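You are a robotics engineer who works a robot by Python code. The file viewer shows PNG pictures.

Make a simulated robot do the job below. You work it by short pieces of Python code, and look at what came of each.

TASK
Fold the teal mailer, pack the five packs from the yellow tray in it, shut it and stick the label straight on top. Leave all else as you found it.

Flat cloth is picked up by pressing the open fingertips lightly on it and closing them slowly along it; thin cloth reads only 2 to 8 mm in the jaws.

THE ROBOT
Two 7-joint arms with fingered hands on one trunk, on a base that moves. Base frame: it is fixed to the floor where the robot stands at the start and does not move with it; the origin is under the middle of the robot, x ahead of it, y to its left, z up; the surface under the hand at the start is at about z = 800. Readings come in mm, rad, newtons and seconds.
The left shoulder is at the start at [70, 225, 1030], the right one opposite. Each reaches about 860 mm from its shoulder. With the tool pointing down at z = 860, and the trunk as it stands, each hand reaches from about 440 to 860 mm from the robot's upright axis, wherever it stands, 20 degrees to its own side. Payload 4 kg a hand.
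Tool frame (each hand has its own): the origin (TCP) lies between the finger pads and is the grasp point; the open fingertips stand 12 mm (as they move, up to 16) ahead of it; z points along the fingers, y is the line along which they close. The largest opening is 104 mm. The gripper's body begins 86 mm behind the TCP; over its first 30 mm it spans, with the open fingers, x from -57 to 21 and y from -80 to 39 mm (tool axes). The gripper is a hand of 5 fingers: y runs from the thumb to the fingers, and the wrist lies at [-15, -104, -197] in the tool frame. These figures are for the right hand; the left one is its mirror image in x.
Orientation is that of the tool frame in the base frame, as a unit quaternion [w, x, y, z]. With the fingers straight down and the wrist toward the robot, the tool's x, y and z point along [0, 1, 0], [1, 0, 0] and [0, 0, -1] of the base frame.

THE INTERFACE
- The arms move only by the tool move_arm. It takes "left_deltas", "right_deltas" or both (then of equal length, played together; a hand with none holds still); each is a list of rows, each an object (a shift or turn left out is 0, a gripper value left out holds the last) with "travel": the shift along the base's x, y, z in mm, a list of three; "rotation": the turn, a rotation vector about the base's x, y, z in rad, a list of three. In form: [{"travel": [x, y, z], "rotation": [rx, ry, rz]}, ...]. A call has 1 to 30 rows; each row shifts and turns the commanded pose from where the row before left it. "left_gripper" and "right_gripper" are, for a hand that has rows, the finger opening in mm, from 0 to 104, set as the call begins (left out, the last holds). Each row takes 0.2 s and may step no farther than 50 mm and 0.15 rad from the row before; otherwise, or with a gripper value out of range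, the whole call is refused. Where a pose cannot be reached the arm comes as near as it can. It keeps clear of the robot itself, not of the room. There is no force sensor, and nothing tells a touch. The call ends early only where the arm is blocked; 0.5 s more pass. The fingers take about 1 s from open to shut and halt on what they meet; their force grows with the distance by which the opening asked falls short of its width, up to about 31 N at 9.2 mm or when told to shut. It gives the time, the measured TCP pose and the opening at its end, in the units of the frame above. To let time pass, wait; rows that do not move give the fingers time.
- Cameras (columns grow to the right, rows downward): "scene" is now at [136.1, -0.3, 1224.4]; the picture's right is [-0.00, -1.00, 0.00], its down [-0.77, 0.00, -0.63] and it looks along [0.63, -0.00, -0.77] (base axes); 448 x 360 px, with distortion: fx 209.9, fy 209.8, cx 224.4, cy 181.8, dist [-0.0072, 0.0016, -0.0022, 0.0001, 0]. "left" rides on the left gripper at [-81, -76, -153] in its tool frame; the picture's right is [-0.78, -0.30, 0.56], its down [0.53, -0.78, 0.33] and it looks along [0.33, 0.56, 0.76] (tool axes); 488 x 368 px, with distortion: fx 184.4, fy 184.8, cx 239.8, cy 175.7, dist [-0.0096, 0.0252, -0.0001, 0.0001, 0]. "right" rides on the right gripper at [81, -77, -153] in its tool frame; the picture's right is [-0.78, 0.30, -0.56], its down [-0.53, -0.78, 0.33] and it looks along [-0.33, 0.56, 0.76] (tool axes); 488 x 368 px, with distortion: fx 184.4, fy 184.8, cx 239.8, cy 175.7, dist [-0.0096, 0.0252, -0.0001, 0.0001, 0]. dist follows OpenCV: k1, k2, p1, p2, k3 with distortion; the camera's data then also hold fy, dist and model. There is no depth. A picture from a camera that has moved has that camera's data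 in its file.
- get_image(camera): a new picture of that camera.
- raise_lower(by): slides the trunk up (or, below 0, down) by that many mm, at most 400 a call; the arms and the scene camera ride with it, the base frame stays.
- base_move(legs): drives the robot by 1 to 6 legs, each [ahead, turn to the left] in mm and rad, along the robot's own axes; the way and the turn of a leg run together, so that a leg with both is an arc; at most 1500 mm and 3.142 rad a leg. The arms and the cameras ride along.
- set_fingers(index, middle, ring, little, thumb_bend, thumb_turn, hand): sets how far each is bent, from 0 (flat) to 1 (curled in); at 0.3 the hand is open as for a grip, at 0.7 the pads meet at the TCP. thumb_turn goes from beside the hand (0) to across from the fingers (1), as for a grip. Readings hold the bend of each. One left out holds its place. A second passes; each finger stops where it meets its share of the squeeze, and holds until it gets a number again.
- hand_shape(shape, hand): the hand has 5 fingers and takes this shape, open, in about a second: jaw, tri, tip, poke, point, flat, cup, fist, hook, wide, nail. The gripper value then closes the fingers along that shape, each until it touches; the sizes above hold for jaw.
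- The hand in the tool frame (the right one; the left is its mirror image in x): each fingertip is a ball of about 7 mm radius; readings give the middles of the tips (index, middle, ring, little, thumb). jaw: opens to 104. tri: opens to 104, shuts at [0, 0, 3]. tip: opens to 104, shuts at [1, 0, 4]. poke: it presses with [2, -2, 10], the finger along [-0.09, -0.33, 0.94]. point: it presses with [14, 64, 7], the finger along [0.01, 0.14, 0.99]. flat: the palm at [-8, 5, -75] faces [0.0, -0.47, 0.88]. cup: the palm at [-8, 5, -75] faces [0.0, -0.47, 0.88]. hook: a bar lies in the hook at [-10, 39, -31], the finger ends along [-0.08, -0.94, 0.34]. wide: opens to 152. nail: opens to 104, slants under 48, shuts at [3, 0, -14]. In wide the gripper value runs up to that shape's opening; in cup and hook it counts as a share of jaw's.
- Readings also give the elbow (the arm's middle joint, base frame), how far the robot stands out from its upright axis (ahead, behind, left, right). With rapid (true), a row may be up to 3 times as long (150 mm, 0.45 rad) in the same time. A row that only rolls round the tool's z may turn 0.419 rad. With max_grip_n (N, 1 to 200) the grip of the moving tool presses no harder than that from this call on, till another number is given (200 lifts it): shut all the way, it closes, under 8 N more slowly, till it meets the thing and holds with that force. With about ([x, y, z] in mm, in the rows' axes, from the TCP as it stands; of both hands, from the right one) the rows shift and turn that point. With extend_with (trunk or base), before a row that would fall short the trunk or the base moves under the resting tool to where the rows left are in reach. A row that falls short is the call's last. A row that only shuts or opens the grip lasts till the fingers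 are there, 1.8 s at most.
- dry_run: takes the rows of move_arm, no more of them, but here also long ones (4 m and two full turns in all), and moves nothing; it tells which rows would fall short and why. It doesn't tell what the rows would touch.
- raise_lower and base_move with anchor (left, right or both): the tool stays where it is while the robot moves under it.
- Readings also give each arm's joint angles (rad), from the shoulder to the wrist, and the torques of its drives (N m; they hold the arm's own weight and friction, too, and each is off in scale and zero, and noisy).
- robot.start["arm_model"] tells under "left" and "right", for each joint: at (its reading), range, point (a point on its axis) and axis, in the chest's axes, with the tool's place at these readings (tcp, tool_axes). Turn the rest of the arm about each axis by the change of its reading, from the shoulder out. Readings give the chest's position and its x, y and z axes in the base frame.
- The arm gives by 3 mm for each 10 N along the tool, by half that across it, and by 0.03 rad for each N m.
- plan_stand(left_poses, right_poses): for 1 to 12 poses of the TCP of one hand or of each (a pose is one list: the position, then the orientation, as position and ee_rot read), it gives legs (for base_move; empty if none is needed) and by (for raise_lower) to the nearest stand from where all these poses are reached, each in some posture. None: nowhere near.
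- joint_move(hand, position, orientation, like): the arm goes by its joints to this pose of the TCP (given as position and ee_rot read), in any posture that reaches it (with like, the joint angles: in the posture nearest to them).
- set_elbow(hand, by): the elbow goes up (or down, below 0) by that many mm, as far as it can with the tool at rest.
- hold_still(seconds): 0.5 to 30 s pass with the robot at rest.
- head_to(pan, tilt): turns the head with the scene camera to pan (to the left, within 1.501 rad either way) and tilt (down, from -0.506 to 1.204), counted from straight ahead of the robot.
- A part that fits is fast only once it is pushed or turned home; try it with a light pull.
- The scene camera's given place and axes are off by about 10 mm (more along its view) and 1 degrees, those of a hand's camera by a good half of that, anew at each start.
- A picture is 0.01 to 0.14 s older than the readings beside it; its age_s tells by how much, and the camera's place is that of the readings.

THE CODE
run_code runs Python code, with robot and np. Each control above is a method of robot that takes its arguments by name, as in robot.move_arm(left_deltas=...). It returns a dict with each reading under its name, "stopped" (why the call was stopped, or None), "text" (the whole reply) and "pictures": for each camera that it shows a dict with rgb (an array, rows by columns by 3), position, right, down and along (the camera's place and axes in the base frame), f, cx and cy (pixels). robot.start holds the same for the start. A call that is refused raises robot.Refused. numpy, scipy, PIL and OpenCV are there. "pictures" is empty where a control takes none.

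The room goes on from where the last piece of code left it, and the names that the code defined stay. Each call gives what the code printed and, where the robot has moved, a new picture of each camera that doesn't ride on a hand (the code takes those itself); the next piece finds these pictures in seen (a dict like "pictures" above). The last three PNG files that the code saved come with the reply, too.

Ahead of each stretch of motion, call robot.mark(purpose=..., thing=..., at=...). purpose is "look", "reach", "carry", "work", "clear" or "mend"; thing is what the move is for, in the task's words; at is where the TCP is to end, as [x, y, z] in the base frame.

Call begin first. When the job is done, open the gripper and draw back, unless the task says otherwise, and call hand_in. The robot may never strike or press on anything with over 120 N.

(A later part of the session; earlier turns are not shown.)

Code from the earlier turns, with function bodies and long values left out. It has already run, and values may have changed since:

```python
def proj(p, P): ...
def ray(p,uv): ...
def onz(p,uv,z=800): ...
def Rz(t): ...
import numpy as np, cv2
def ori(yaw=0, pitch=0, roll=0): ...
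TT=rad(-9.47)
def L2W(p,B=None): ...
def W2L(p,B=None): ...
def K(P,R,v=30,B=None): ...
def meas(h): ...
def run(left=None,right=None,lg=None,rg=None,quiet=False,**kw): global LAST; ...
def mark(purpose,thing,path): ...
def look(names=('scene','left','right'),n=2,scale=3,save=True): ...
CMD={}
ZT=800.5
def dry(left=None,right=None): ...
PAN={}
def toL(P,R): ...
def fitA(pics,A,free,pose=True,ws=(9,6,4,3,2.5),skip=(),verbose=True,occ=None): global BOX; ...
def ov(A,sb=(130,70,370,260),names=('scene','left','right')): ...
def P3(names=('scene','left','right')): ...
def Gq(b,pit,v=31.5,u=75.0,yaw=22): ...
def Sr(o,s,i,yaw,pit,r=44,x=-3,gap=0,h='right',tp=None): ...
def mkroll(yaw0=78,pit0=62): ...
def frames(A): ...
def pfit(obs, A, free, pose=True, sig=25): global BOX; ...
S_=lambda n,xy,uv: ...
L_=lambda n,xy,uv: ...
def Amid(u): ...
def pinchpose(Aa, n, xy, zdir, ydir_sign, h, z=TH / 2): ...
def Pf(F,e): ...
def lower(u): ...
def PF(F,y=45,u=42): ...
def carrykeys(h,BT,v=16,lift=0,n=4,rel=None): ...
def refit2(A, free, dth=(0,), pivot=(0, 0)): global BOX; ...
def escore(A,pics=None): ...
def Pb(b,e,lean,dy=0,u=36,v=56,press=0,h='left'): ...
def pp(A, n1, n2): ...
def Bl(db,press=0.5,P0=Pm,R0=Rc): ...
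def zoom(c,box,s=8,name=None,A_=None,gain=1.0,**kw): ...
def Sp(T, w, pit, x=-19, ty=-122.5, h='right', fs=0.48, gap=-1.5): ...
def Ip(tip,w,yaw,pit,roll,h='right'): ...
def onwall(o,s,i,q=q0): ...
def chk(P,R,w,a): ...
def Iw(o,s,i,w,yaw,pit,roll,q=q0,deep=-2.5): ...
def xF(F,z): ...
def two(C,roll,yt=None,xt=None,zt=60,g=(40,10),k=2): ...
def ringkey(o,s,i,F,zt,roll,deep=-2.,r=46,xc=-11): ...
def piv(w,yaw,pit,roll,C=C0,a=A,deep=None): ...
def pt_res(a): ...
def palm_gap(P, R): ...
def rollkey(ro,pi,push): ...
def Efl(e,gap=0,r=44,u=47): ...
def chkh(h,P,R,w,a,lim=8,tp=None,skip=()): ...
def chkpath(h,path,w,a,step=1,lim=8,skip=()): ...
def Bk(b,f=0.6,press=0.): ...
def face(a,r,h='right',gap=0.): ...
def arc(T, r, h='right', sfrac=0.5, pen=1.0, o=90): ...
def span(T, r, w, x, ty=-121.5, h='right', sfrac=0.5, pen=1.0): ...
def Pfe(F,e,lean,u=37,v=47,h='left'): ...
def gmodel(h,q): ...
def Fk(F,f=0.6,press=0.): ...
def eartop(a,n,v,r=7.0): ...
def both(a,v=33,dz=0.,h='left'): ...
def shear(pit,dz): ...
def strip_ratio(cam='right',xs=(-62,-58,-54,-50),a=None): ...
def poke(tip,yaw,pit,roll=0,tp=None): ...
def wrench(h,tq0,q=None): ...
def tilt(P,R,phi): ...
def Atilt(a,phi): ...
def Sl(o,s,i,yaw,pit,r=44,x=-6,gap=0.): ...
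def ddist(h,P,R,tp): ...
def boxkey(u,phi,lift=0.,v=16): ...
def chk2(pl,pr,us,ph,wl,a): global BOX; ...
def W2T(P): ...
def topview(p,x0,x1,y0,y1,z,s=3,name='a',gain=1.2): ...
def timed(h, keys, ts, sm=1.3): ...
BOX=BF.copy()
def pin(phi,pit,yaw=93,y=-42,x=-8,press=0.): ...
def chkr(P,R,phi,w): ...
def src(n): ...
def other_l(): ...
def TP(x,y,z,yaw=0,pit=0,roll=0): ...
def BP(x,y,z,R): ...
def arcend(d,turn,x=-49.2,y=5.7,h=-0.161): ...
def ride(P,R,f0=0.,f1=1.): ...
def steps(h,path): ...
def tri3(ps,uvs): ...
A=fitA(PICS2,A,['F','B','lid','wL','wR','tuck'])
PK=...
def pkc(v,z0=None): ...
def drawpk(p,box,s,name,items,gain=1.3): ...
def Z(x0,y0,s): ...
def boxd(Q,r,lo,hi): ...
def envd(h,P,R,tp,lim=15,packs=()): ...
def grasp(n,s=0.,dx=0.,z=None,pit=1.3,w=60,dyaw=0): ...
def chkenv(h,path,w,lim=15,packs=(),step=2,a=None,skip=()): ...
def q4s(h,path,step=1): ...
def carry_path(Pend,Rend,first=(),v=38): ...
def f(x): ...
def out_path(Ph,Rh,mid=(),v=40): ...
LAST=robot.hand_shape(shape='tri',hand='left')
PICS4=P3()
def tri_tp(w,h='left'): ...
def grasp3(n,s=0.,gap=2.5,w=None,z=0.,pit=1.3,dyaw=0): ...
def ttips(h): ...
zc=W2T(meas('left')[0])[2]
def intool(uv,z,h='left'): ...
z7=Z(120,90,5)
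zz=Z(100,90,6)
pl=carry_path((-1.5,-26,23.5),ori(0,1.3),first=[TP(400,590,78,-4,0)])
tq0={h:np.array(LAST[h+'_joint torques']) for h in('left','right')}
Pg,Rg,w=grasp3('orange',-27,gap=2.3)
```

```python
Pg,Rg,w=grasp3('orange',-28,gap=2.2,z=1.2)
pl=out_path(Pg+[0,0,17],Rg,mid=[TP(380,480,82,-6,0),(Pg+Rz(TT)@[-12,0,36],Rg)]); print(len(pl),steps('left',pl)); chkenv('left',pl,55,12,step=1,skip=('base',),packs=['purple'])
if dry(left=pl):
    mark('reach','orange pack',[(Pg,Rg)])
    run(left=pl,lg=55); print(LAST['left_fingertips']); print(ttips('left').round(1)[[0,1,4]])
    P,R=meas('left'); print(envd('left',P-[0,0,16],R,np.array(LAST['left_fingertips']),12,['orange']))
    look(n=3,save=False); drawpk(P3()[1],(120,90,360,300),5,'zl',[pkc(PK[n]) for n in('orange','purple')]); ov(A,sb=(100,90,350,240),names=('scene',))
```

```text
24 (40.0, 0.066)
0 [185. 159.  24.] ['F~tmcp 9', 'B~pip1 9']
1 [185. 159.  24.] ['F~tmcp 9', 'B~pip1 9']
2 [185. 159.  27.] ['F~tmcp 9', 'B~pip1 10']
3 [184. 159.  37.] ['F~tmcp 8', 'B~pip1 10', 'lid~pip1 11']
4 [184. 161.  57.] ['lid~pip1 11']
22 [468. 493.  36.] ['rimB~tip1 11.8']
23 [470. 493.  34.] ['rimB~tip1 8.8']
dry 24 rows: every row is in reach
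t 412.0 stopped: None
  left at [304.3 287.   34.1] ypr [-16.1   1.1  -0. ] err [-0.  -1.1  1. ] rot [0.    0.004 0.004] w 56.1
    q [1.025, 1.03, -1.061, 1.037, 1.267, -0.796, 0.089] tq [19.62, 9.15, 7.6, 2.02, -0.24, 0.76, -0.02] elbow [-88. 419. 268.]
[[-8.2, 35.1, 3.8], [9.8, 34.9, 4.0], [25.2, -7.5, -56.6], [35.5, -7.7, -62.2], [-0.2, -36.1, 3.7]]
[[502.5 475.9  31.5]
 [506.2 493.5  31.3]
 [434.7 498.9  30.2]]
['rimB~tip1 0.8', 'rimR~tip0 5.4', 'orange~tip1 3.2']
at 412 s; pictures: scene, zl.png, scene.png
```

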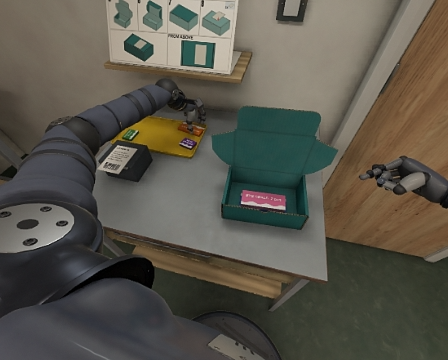

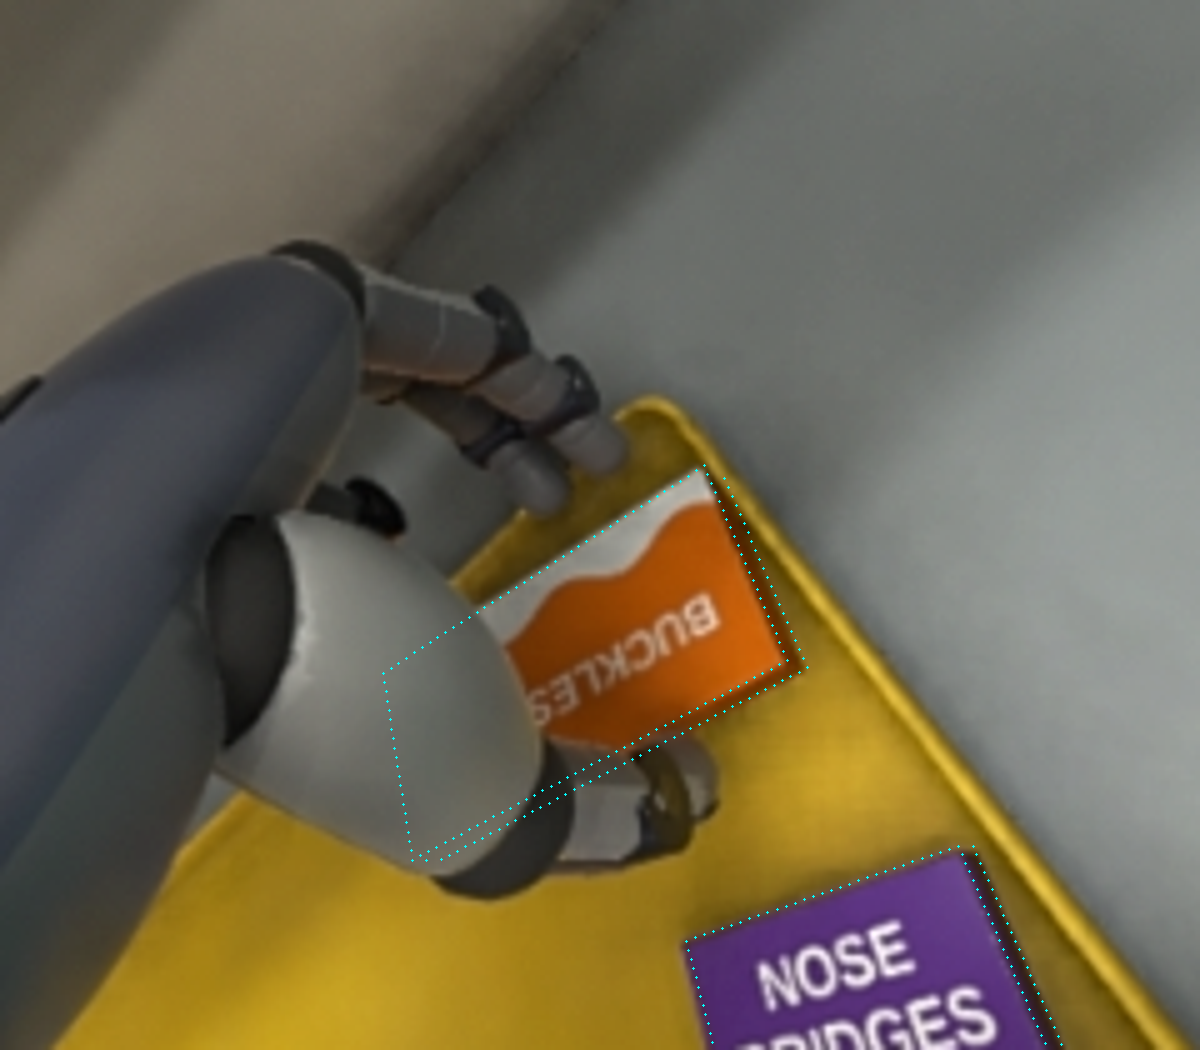

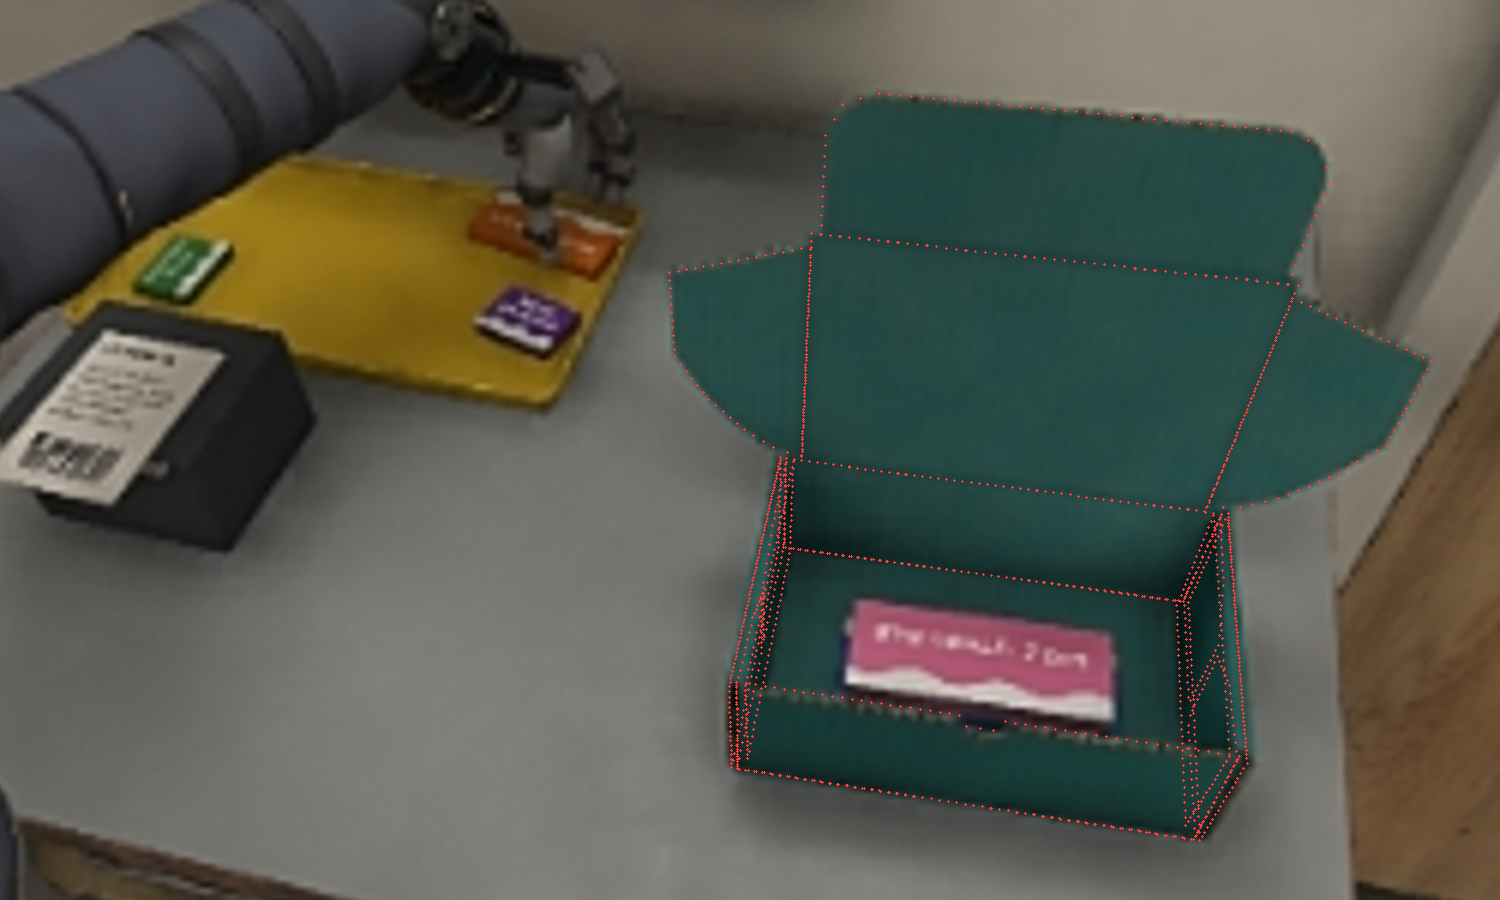

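```python
def pick(Pg,Rg,name,dest,zmax=20.5,wmin=30,back=(-14,0,28)):
    global LAST
    tq=np.array(LAST['left_joint torques'])
    if np.linalg.norm(CMD['left'][0]-Pg)>0.5: run(left=timed('left',[(Pg,Rg)],[2.5],sm=1.5))
    print(wrench('left',tq),ttips('left').round(1)[[0,1,4]].tolist())
    if W2T(meas('left')[0])[2]<zmax:
        run(left=[CMD['left']]*2,lg=0,max_grip_n=12,quiet=True); print(LAST['left_gripper_width'],LAST['left_fingertips'])
        if LAST['left_gripper_width']>wmin:
            mark('carry',name,[BP(*dest,ori(0,1.3))])
            run(left=timed('left',[(Pg+Rz(TT)@[-2,0,8],Rg),(Pg+Rz(TT)@np.array(back),Rg)],[1.3,3.3],sm=1.5)); print(LAST['left_fingertips'])
    look(save=False); zoom('left',(120,90,360,300),5,'zl',gain=1.3)
Pg=Pg+Rz(TT)@[-1.7,0.8,-0.3]
pick(Pg,Rg,'orange pack',(-1.5,-29,36))
```

```text
t 413.2 stopped: None
  left at [302.5 287.5  16.8] ypr [-16.2   1.2  -0. ] err [-0.2 -1.5  1. ] rot [0.    0.001 0.003] w 55.9
    q [1.033, 1.033, -1.127, 1.026, 1.3, -0.744, 0.093] tq [17.23, 9.98, 7.3, 2.15, -0.21, 0.81, -0.12] elbow [-93. 419. 266.]
[ 0.7 -0.6  1.7] [[500.6, 476.2, 14.3], [503.6, 492.9, 13.6], [432.9, 499.4, 12.8]]
41.6 [[-7.2, 26.9, 4.4], [8.9, 27.5, 4.2], [25.4, -6.7, -58.6], [35.3, -8.3, -66.1], [0.0, -31.3, 3.0]]
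t 416.0 stopped: None
  left at [288.4 288.8  42.5] ypr [-16.2   1.    0. ] err [-0.4 -1.1 -1.3] rot [0.002 0.005 0.003] w 41.3
    q [1.045, 1.108, -1.119, 1.157, 1.269, -0.799, 0.169] tq [17.31, 10.02, 8.56, 1.97, -0.26, 0.83, -0.06] elbow [-102.  438.  279.]
[[-9.0, 26.4, 4.2], [7.8, 26.9, 3.7], [24.9, -5.3, -66.4], [37.0, -4.1, -69.9], [0.0, -31.3, 3.0]]
at 416 s; pictures: scene, zl.png
```

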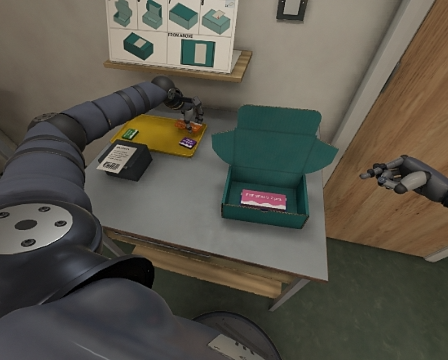

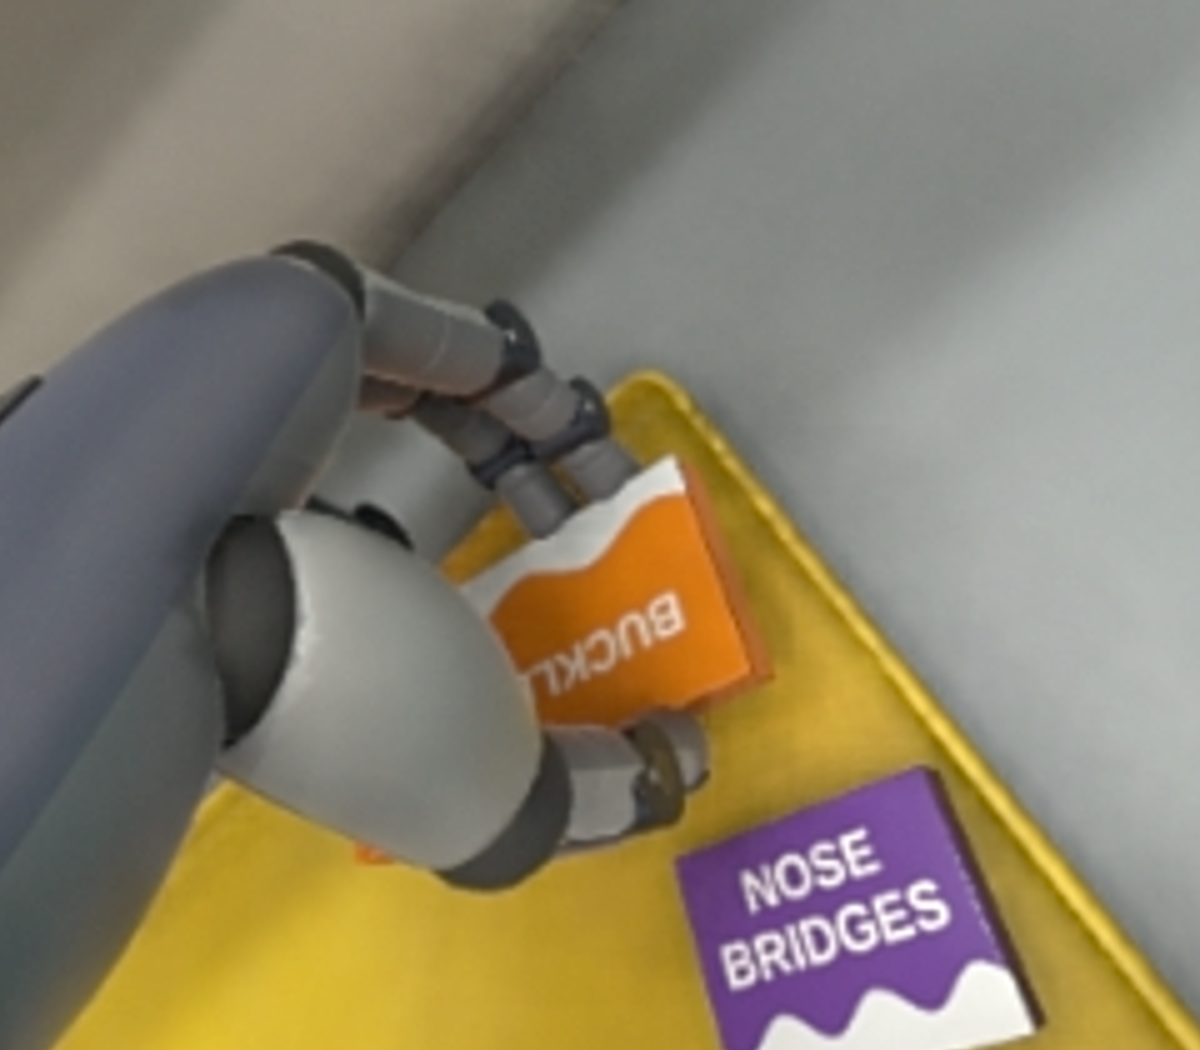

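```python
print([intool(z7(*q),2.5) for q in [(752,670),(674,455),(358,862)]])
pl=carry_path((-1,-30,36.3),ori(0,1.3),first=[TP(385,455,80,-6,0)]); print(len(pl),steps('left',pl)); chkenv('left',pl,44,10,step=1)
if dry(left=pl):
    run(left=pl); print(LAST['left_fingertips'])
    look(save=False); zoom('left',(90,90,360,330),4,'zl',gain=1.3)
Pg,Rg,w=grasp3('purple',2,gap=6.5,w=55,z=0.3); print(W2T(Pg),w,envd('left',Pg,Rg,tri_tp(w),12,['purple']))
```

```text
[array([-22.5, -26.3,   2.5]), array([-24.6,  20.7,   2.5]), array([ 80.9, -22.5,   2.5])]
23 (38.0, 0.085)
dry 23 rows: every row is in reach
t 420.9 stopped: None
  left at [ -1.4 -31.8  40. ] ypr [-0.3  1.4 -0.2] err [-0.4 -1.8  3.7] rot [-0.003 -0.002 -0.005] w 41.0
    q [1.059, 0.599, -1.403, 2.073, 0.475, -1.785, 1.71] tq [13.37, 0.93, 4.93, 1.68, -0.21, 0.11, -0.11] elbow [-54. 287. 217.]
[[-9.0, 26.4, 4.2], [7.8, 26.9, 3.7], [24.9, -5.3, -66.4], [37.0, -4.1, -69.9], [-1.0, -30.3, 2.7]]
[388.581 502.439  15.714] 55 ['rimR~dip0 11.9', 'purple~tip0 6.4']
at 421 s; pictures: scene, zl.png
```

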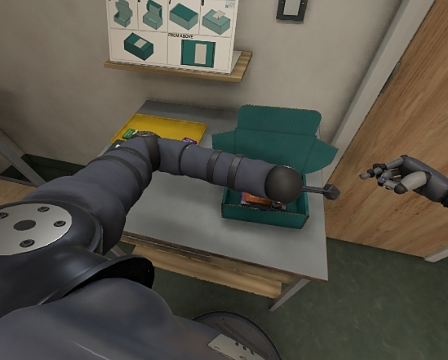

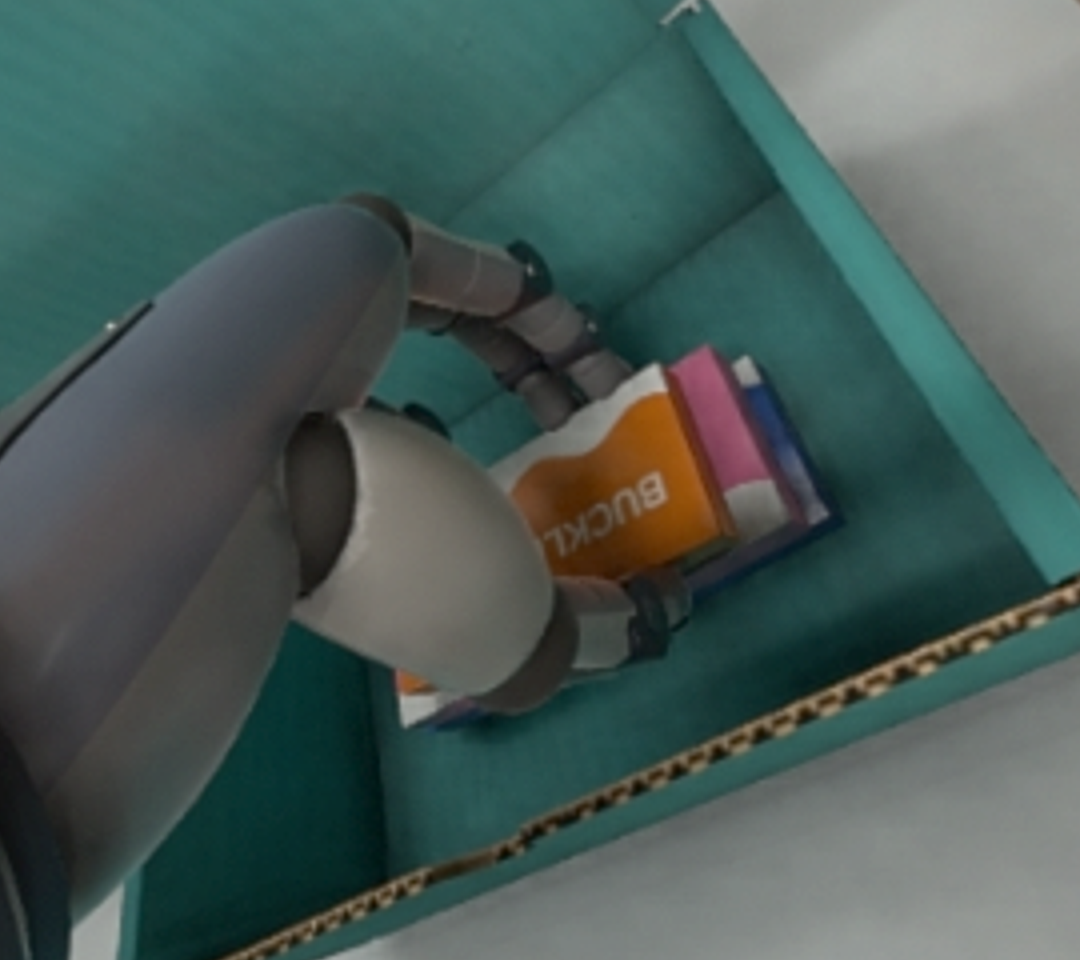

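```python
def out_path(Ph,Rh,mid=(),v=40,up=2.5,vend=26):
    P0,R0=toL(*CMD['left'])
    ks=[K(P0+[0,0,up],R0),K(P0+[-1,0,14],R0),BP(-4,P0[1]+4,86,R0),BP(-12,max(P0[1]+45,55),104,ori(3,-1)),BP(-20,120,106,ori(8,-7)),BP(-18,210,106,ori(10,-10)),BP(35,300,104,ori(6,-7))]+list(mid)+[(Ph,Rh)]
    Ps=[k[0] for k in ks]; vs=[10,26,32]+[v]*(len(ks)-5)+[vend]; ts=2+np.r_[0,np.cumsum([max(1.,np.linalg.norm(b-a)/u) for a,b,u in zip(Ps,Ps[1:],vs)])]
    return timed('left',ks,ts,sm=2)
pl=out_path(Pg,Rg,mid=[TP(340,484,84,-8,0),(Pg+Rz(TT)@[-4,-1,42],Rg),(Pg+[0,0,14],Rg)],vend=8); print(len(pl),steps('left',pl)); chkenv('left',pl,55,10,step=1,skip=('base',),packs=['purple'])
if dry(left=pl):
    mark('reach','purple pack',[(Pg,Rg)])
    run(left=pl,lg=55)
    pick(Pg,Rg,'purple pack',(-1,-24,48.5),back=(-10,-4,28))
```

```text
24 (40.0, 0.094)
0 [186. 155.  37.] ['F~tmcp 9', 'B~pip1 9', 'lid~pip1 9']
1 [186. 155.  38.] ['F~tmcp 9', 'B~pip1 9', 'lid~pip1 9']
2 [186. 155.  42.] ['B~pip1 9', 'lid~pip1 9']
20 [388. 502.  28.] ['purple~tip1 9.9']
21 [389. 502.  19.] ['purple~tip0 6.5', 'TABLE~tip4 8']
22 [389. 502.  16.] ['purple~tip0 6.4', 'TABLE~tip4 5']
23 [389. 502.  16.] ['purple~tip0 6.4', 'TABLE~tip4 4']
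dry 24 rows: every row is in reach
t 426.6 stopped: None
  left at [223.9 303.5  15.6] ypr [-19.2   1.2   0.2] err [0.  0.1 0.4] rot [0.004 0.001 0.   ] w 55.7
    q [0.888, 1.292, -1.148, 1.424, 1.251, -0.66, 0.276] tq [12.67, 11.93, 8.23, 1.76, -0.39, 0.59, -0.09] elbow [-145.  483.  293.]
[0. 0. 0.] [[419.0, 483.9, 13.4], [423.3, 501.9, 12.5], [353.4, 511.1, 12.6]]
35.6 [[-8.8, 23.4, 4.9], [8.5, 23.2, 4.4], [24.4, -7.2, -58.6], [36.0, -8.3, -65.4], [0.2, -29.0, 2.3]]
t 429.4 stopped: None
  left at [213.1 299.9  42.6] ypr [-19.3   1.4   0.1] err [-0.5 -0.1 -0.6] rot [ 0.    -0.002 -0.002] w 35.1
    q [0.908, 1.344, -1.127, 1.515, 1.234, -0.712, 0.323] tq [13.95, 12.3, 9.18, 0.99, -0.23, 0.72, -0.15] elbow [-153.  491.  307.]
[[-8.8, 23.4, 4.9], [8.5, 23.2, 4.4], [25.2, -4.3, -65.9], [36.8, -6.3, -71.2], [0.2, -29.0, 2.3]]
at 429 s; pictures: scene, zl.png
```

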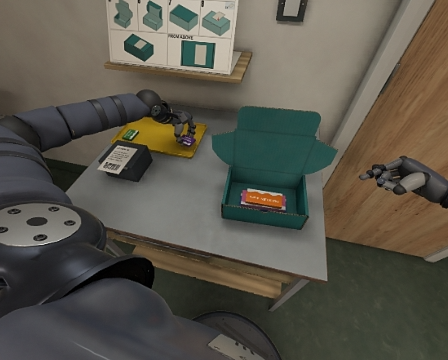

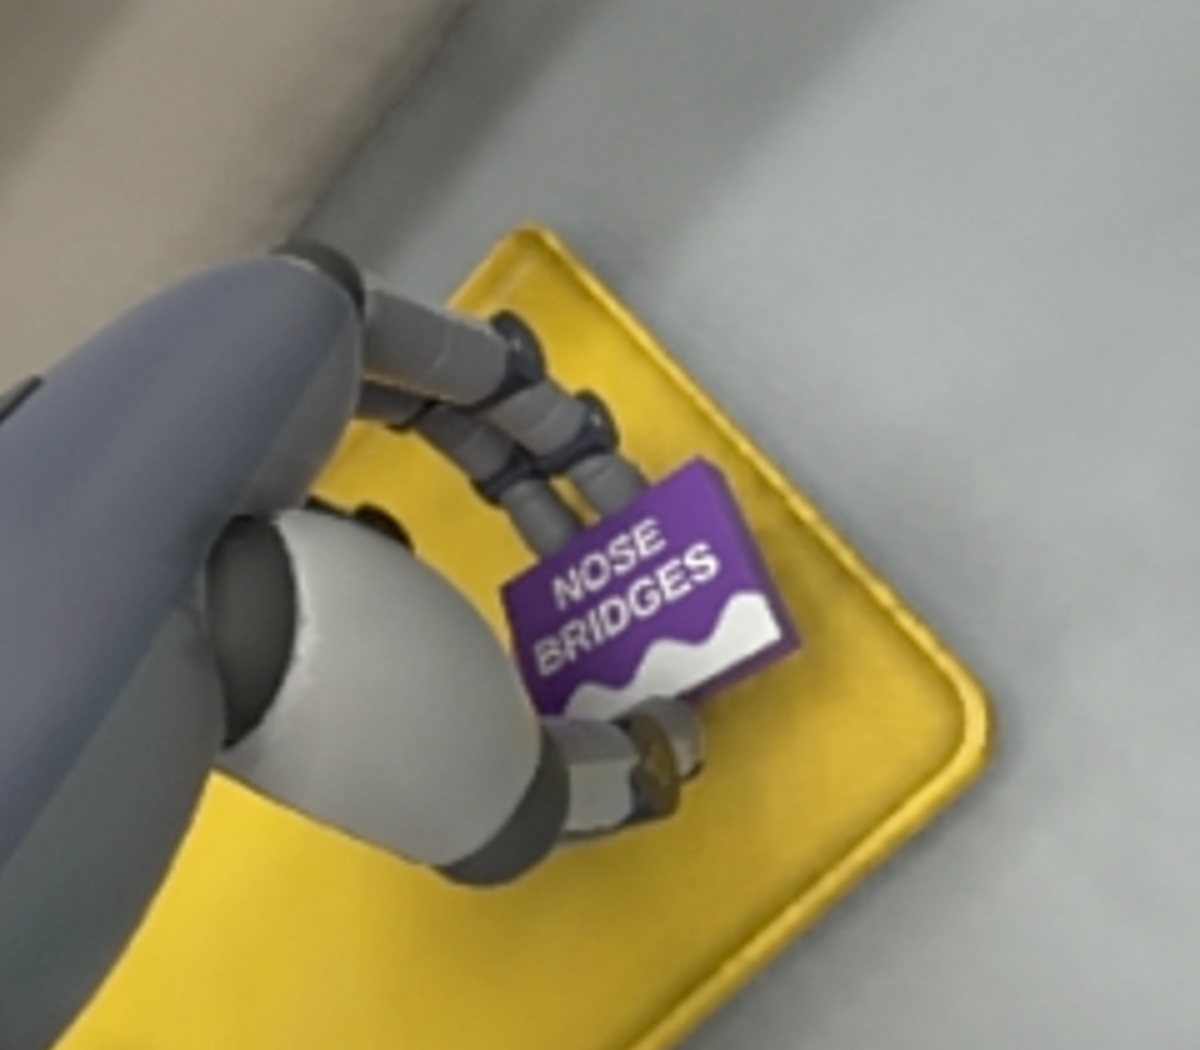

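```python
pl=carry_path((-2.5,-23,48.3),ori(0,1.3),first=[TP(315,450,84,-6,-1)]); print(len(pl),steps('left',pl)); chkenv('left',pl,38,10,step=1)
if dry(left=pl):
    run(left=pl); print(LAST['left_fingertips'])
    look(save=False); zoom('left',(90,90,360,330),4,'zl',gain=1.3)
Pg,Rg,w=grasp3('green',0,gap=5.5,w=66,z=0.3); print(W2T(Pg),w,envd('left',Pg,Rg,tri_tp(w),20,['green']))
pl=out_path(Pg,Rg,mid=[TP(350,600,92,0,0),(Pg+Rz(TT)@[0,-25,55],Rg),(Pg+[0,0,16],Rg)],vend=8,up=1.5); print(len(pl),steps('left',pl)); chkenv('left',pl,66,22,step=1,skip=('base',),packs=['green']); dry(left=pl)
```

```text
21 (38.0, 0.1)
dry 21 rows: every row is in reach
t 433.8 stopped: None
  left at [ -2.5 -24.5  50.7] ypr [ 0.   1.2 -0.4] err [-0.  -1.5  2.4] rot [-0.007  0.002  0.001] w 36.1
    q [1.061, 0.621, -1.379, 2.107, 0.494, -1.803, 1.705] tq [13.82, 0.81, 5.4, 2.37, -0.15, 0.05, -0.14] elbow [-54. 297. 221.]
[[-7.0, 22.6, 3.9], [8.7, 21.7, 2.7], [25.2, -4.2, -65.2], [36.8, -6.3, -71.2], [0.2, -29.0, 2.3]]
[383.467 746.277  15.823] 66 ['rimF~tip_ip 11.6', 'green~tip4 5.4']
27 (40.0, 0.067)
0 [184. 162.  49.] ['F~tph 10', 'B~pip1 10', 'lid~pip1 8']
1 [184. 162.  50.] ['F~tph 10', 'B~pip1 10', 'lid~pip1 8']
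2 [184. 162.  53.] ['F~tip_ip 11', 'B~pip1 12', 'lid~pip1 9']
3 [183. 163.  63.] ['F~tip_ip 10', 'B~dip1 16', 'lid~pip1 9']
4 [182. 169.  78.] ['F~tip_ip 14', 'B~dip1 20', 'lid~pip1 11']
5 [178. 189.  92.] ['F~tip4 17', 'lid~pip1 13']
6 [173. 220.  99.] ['F~tip4 20', 'lid~pip1 16']
7 [167. 254. 104.] ['lid~pip1 20', 'oL~tip2 21', 'sL~tip2 19', 'iL~tip2 19']
8 [160. 292. 106.] ['oL~tip0 16', 'sL~tip0 16', 'iL~tip0 16']
18 [347. 609.  91.] ['disp~tip4 18.7']
22 [383. 738.  43.] ['green~tip4 20.4']
23 [383. 746.  26.] ['rimF~tip4 15.2', 'rimL~tip2 19.6', 'green~tip4 7.5', 'TABLE~tip4 15']
24 [383. 746.  19.] ['rimF~tip_ip 13.5', 'rimL~tip3 14.7', 'green~tip4 5.4', 'TABLE~tip4 8']
25 [383. 746.  16.] ['rimF~tip_ip 11.7', 'rimL~tip3 12.1', 'green~tip0 5.3', 'TABLE~tip4 5']
26 [383. 746.  16.] ['rimF~tip_ip 11.6', 'rimL~tip3 12.0', 'green~tip0 5.3', 'TABLE~tip4 4']
dry 27 rows: every row is in reach
at 434 s; pictures: scene, zl.png
```

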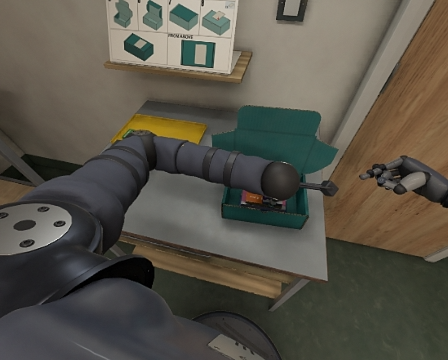

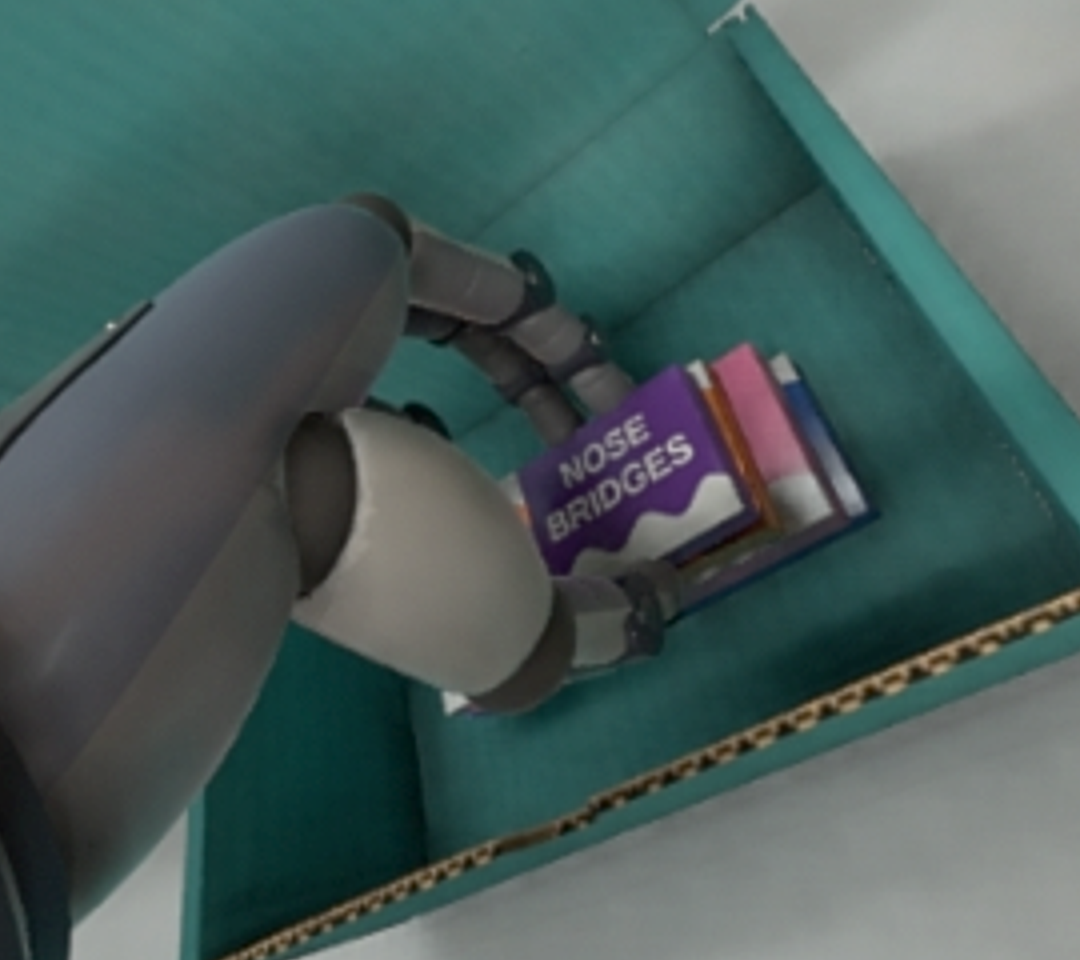

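```python
pl=out_path(Pg,Rg,mid=[TP(362,590,98,0,0),(Pg+Rz(TT)@[0,-25,58],Rg),(Pg+[0,0,16],Rg)],vend=8,up=1.5)
mark('reach','green pack',[(Pg,Rg)])
run(left=pl,lg=66)
pick(Pg,Rg,'green pack',(-2,28,49),back=(-2,-6,30))
```

```text
t 440.4 stopped: None
  left at [233.2 546.8  15.6] ypr [-6.6  1.1  0.1] err [-1.5 -0.2  0.3] rot [ 0.002  0.003 -0.001] w 66.5
    q [0.859, 1.358, -1.152, 0.801, 1.991, -0.658, -0.517] tq [9.93, 16.52, 6.07, -0.02, -0.08, 0.64, -0.03] elbow [-157.  496.  301.]
[0. 0. 0.] [[421.3, 735.8, 13.2], [422.5, 753.1, 13.6], [340.8, 749.1, 11.8]]
49.0 [[-9.3, 29.9, 4.3], [8.9, 29.7, 3.4], [25.6, -6.9, -61.4], [36.3, -7.5, -67.1], [-0.4, -34.9, 2.8]]
t 443.5 stopped: None
  left at [232.8 540.6  44.6] ypr [-6.6  1.1  0. ] err [ 0.5 -0.6 -0.7] rot [ 0.001  0.004 -0.001] w 48.8
    q [0.899, 1.419, -1.15, 0.904, 1.904, -0.689, -0.412] tq [11.31, 16.37, 7.81, -0.29, -0.01, 0.72, -0.07] elbow [-171.  502.  315.]
[[-8.8, 30.6, 3.8], [8.9, 29.7, 3.4], [25.4, -3.8, -66.2], [37.6, -5.6, -71.0], [-0.4, -34.9, 2.8]]
at 444 s; pictures: scene, zl.png
```

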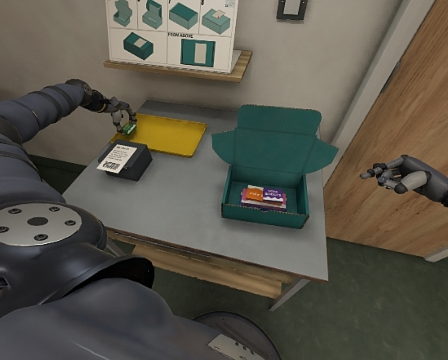

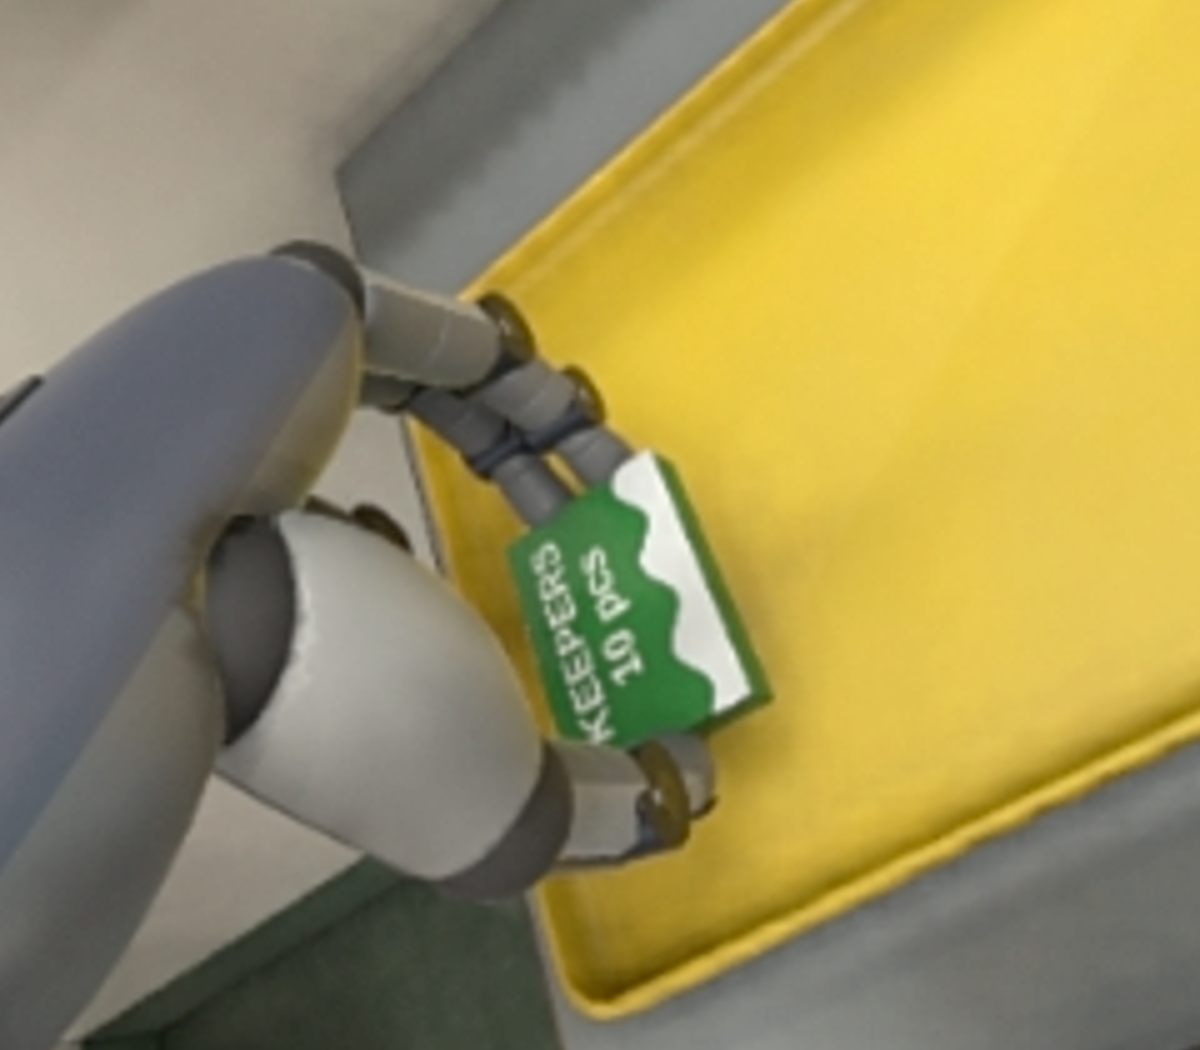

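```python
look(n=4,save=False); PICS5=P3()
print([intool(z7(*q),2.) for q in [(750,695),(648,450),(507,550)]])
sc=PICS5[0]; im=sc['rgb'].astype(float)
zoom('scene',(230,170,300,220),16,'zs',gain=1.5)
pl=carry_path((-2,27,49),ori(0,1.3),first=[TP(382,660,84,0,0),TP(350,560,98,3,-1)]); print(len(pl),steps('left',pl)); chkenv('left',pl,50,22,step=1,skip=('base',)); dry(left=pl)
for n_,c_ in {'purple':[(-27,-52),(15,-52),(15,2),(-27,2)],'orange':[(-27,-55),(20,-55),(20,49),(-27,49)]}.items():
    print(n_,[((proj(sc,L2W((x,y,47 if n_=='purple' else 37))[None])[0]-[230,170]+.5)*16).round() for x,y in c_])
```

```text
[array([-20. , -30.9,   2. ]), array([-19.4,  23.9,   2. ]), array([21.3, 22.8,  2. ])]
23 (38.0, 0.087)
14 [162. 326. 110.] ['wL~pip1 22']
15 [167. 289. 110.] ['wL~pip1 20', 'oL~tip1 21', 'sL~tip1 21', 'iL~tip0 22']
16 [172. 256. 105.] ['lid~pip1 18', 'wL~pip2 21']
17 [176. 232.  95.] ['lid~pip1 16']
18 [179. 218.  80.] ['F~tip_ip 20', 'lid~pip1 14']
19 [181. 213.  65.] ['F~tip_ip 17', 'B~mid1 20', 'lid~pip1 12']
20 [181. 212.  56.] ['F~tph 16', 'B~pip1 15', 'lid~pip1 11']
21 [181. 212.  51.] ['F~tmcp 15', 'B~pip1 13', 'lid~pip1 11']
22 [181. 212.  50.] ['F~tmcp 14', 'B~pip1 12', 'lid~pip1 11']
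dry 23 rows: every row is in reach
purple [array([834., 552.]), array([836., 362.]), array([541., 321.]), array([526., 508.])]
orange [array([840., 585.]), array([842., 374.]), array([286., 298.]), array([258., 501.])]
at 444 s; pictures: scene, zs.png
```

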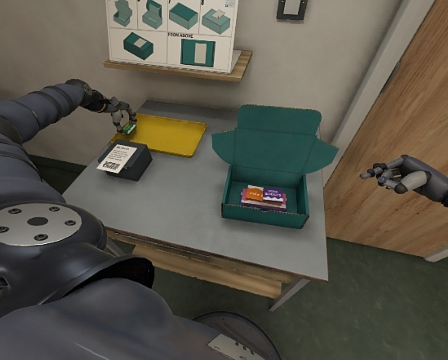

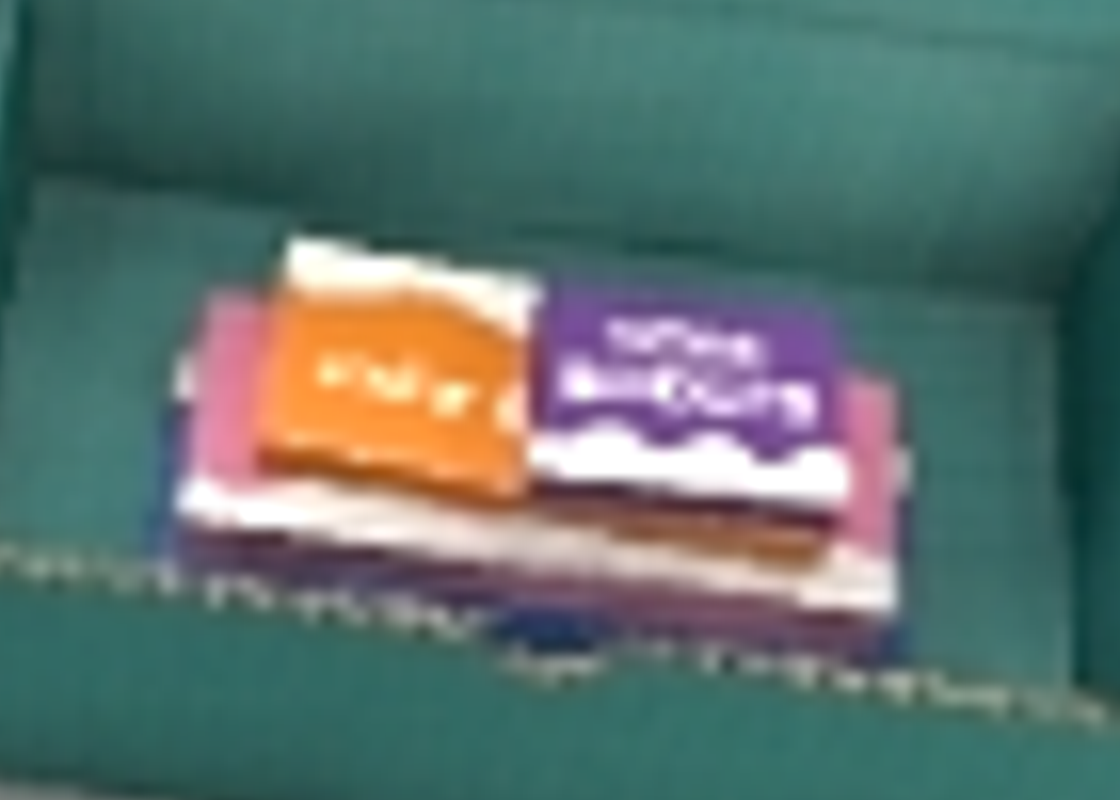

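```python
z8=Z(230,170,16)
for n_,z_,qs in [('pink',24.5,[(180,515),(895,610),(212,295)]),('orange',36,[(290,238),(257,450)]),('purple',46,[(528,470),(847,503),(548,277)])]: print(n_,[W2L(onz(sc,z8(*q),ZT+z_))[:2].round() for q in qs])
pl=carry_path((1,27,49.3),ori(0,1.3),first=[TP(382,660,84,0,0),TP(350,560,98,3,-1)])
run(left=pl); print(LAST['left_fingertips'])
look(save=False); zoom('left',(90,90,390,330),4,'zl',gain=1.3)
```

```text
pink [array([-24.,  63.]), array([-22., -68.]), array([28., 63.])]
orange [array([35., 50.]), array([-15.,  50.])]
purple [array([-18.,   2.]), array([-16., -54.]), array([26.,  1.])]
t 448.4 stopped: None
  left at [ 1.4 25.6 50.8] ypr [ 0.   1.3 -0.1] err [ 0.4 -1.4  1.5] rot [-0.002 -0.     0.001] w 48.4
    q [1.016, 0.785, -1.346, 2.211, 0.489, -1.752, 1.669] tq [14.01, 2.86, 6.17, 2.37, -0.48, -0.08, -0.1] elbow [-66. 346. 226.]
[[-9.5, 29.7, 3.6], [8.9, 29.7, 3.4], [25.4, -3.8, -66.2], [37.6, -5.6, -71.0], [1.4, -35.1, 2.8]]
at 448 s; pictures: scene, zl.png
```

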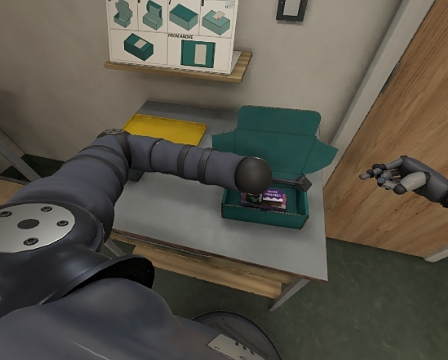

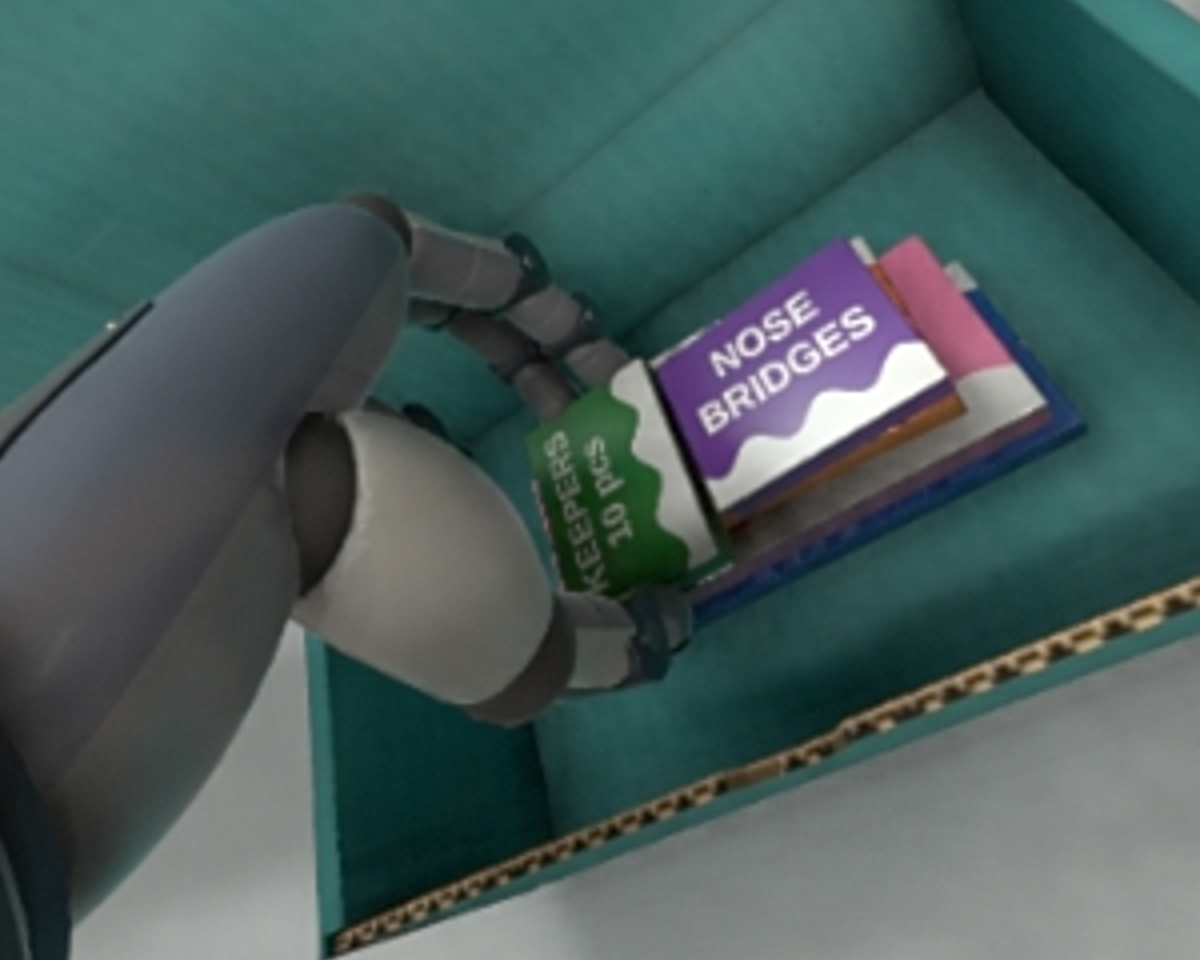

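```python
for n in ('B','lid','tuck','wL','wR','F'): 
    print(n,PAN[n] if not isinstance(PAN[n],np.ndarray) else PAN[n].round(1).tolist())
A=fitA(P3(),A,['F','B','lid','wL','wR','tuck']); print(escore(A),BOX)
```

```text
B ('base', array([71.4 ,  0.  ,  1.15]), array([ 0., -1.,  0.]), array([[  71.4, -109.7],
       [  71.4,  109.7],
       [ 144.4,  109.7],
       [ 144.4, -109.7]], dtype=float32))
lid ('B', array([144.4 ,   0.  ,   1.15]), array([ 0., -1.,  0.]), array([[ 144.4, -101.6],
       [ 144.4,  101.6],
       [ 283.7,  101.6],
       [ 283.7, -101.6]], dtype=float32))
tuck ('lid', array([283.7 ,   0.  ,   1.15]), array([ 0., -1.,  0.]), array([[283.7, -97.7],
       [283.7,  97.7],
       [331.1,  97.7],
       [345.1,  91.7],
       [351.1,  77.7],
       [351.1, -77.7],
       [345.1, -91.7],
       [331.1, -97.7]], dtype=float32))
wL ('lid', array([  0.  , 101.6 ,   1.15]), array([1., 0., 0.]), array([[147.4, 101.6],
       [151.4, 116.6],
       [161.4, 131.6],
       [179.4, 149.6],
       [204.4, 165.9],
       [254.4, 165.9],
       [276.7, 101.6]], dtype=float32))
wR ('lid', array([   0.  , -101.6 ,    1.15]), array([-1.,  0.,  0.]), array([[ 147.4, -101.6],
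       [ 151.4, -116.6],
       [ 161.4, -131.6],
       [ 179.4, -149.6],
       [ 204.4, -165.9],
       [ 254.4, -165.9],
       [ 276.7, -101.6]], dtype=float32))
F ('base', array([-71.4 ,   0.  ,   1.15]), array([0., 1., 0.]), array([[ -71.4, -109.7],
       [ -71.4,  109.7],
       [-144.7,  109.7],
       [-144.7,   10. ],
       [-136.7,    6. ],
       [-136.7,   -6. ],
       [-144.7,  -10. ],
       [-144.7, -109.7]], dtype=float32))
shift [ 0.3 -0.4  0.3] {'F': '92.8(0.2)', 'B': '89.3(0.6)', 'lid': '-0.6(0.9)', 'wL': '-1.0(0.7)', 'wR': '4.6(0.7)', 'tuck': '1.5(0.9)'} n [265, 209, 265] rms 0.48
0.9266870489936939 [ 532.342 -124.302  800.5     -0.095]
at 448 s; pictures: none, as the robot has not moved
```

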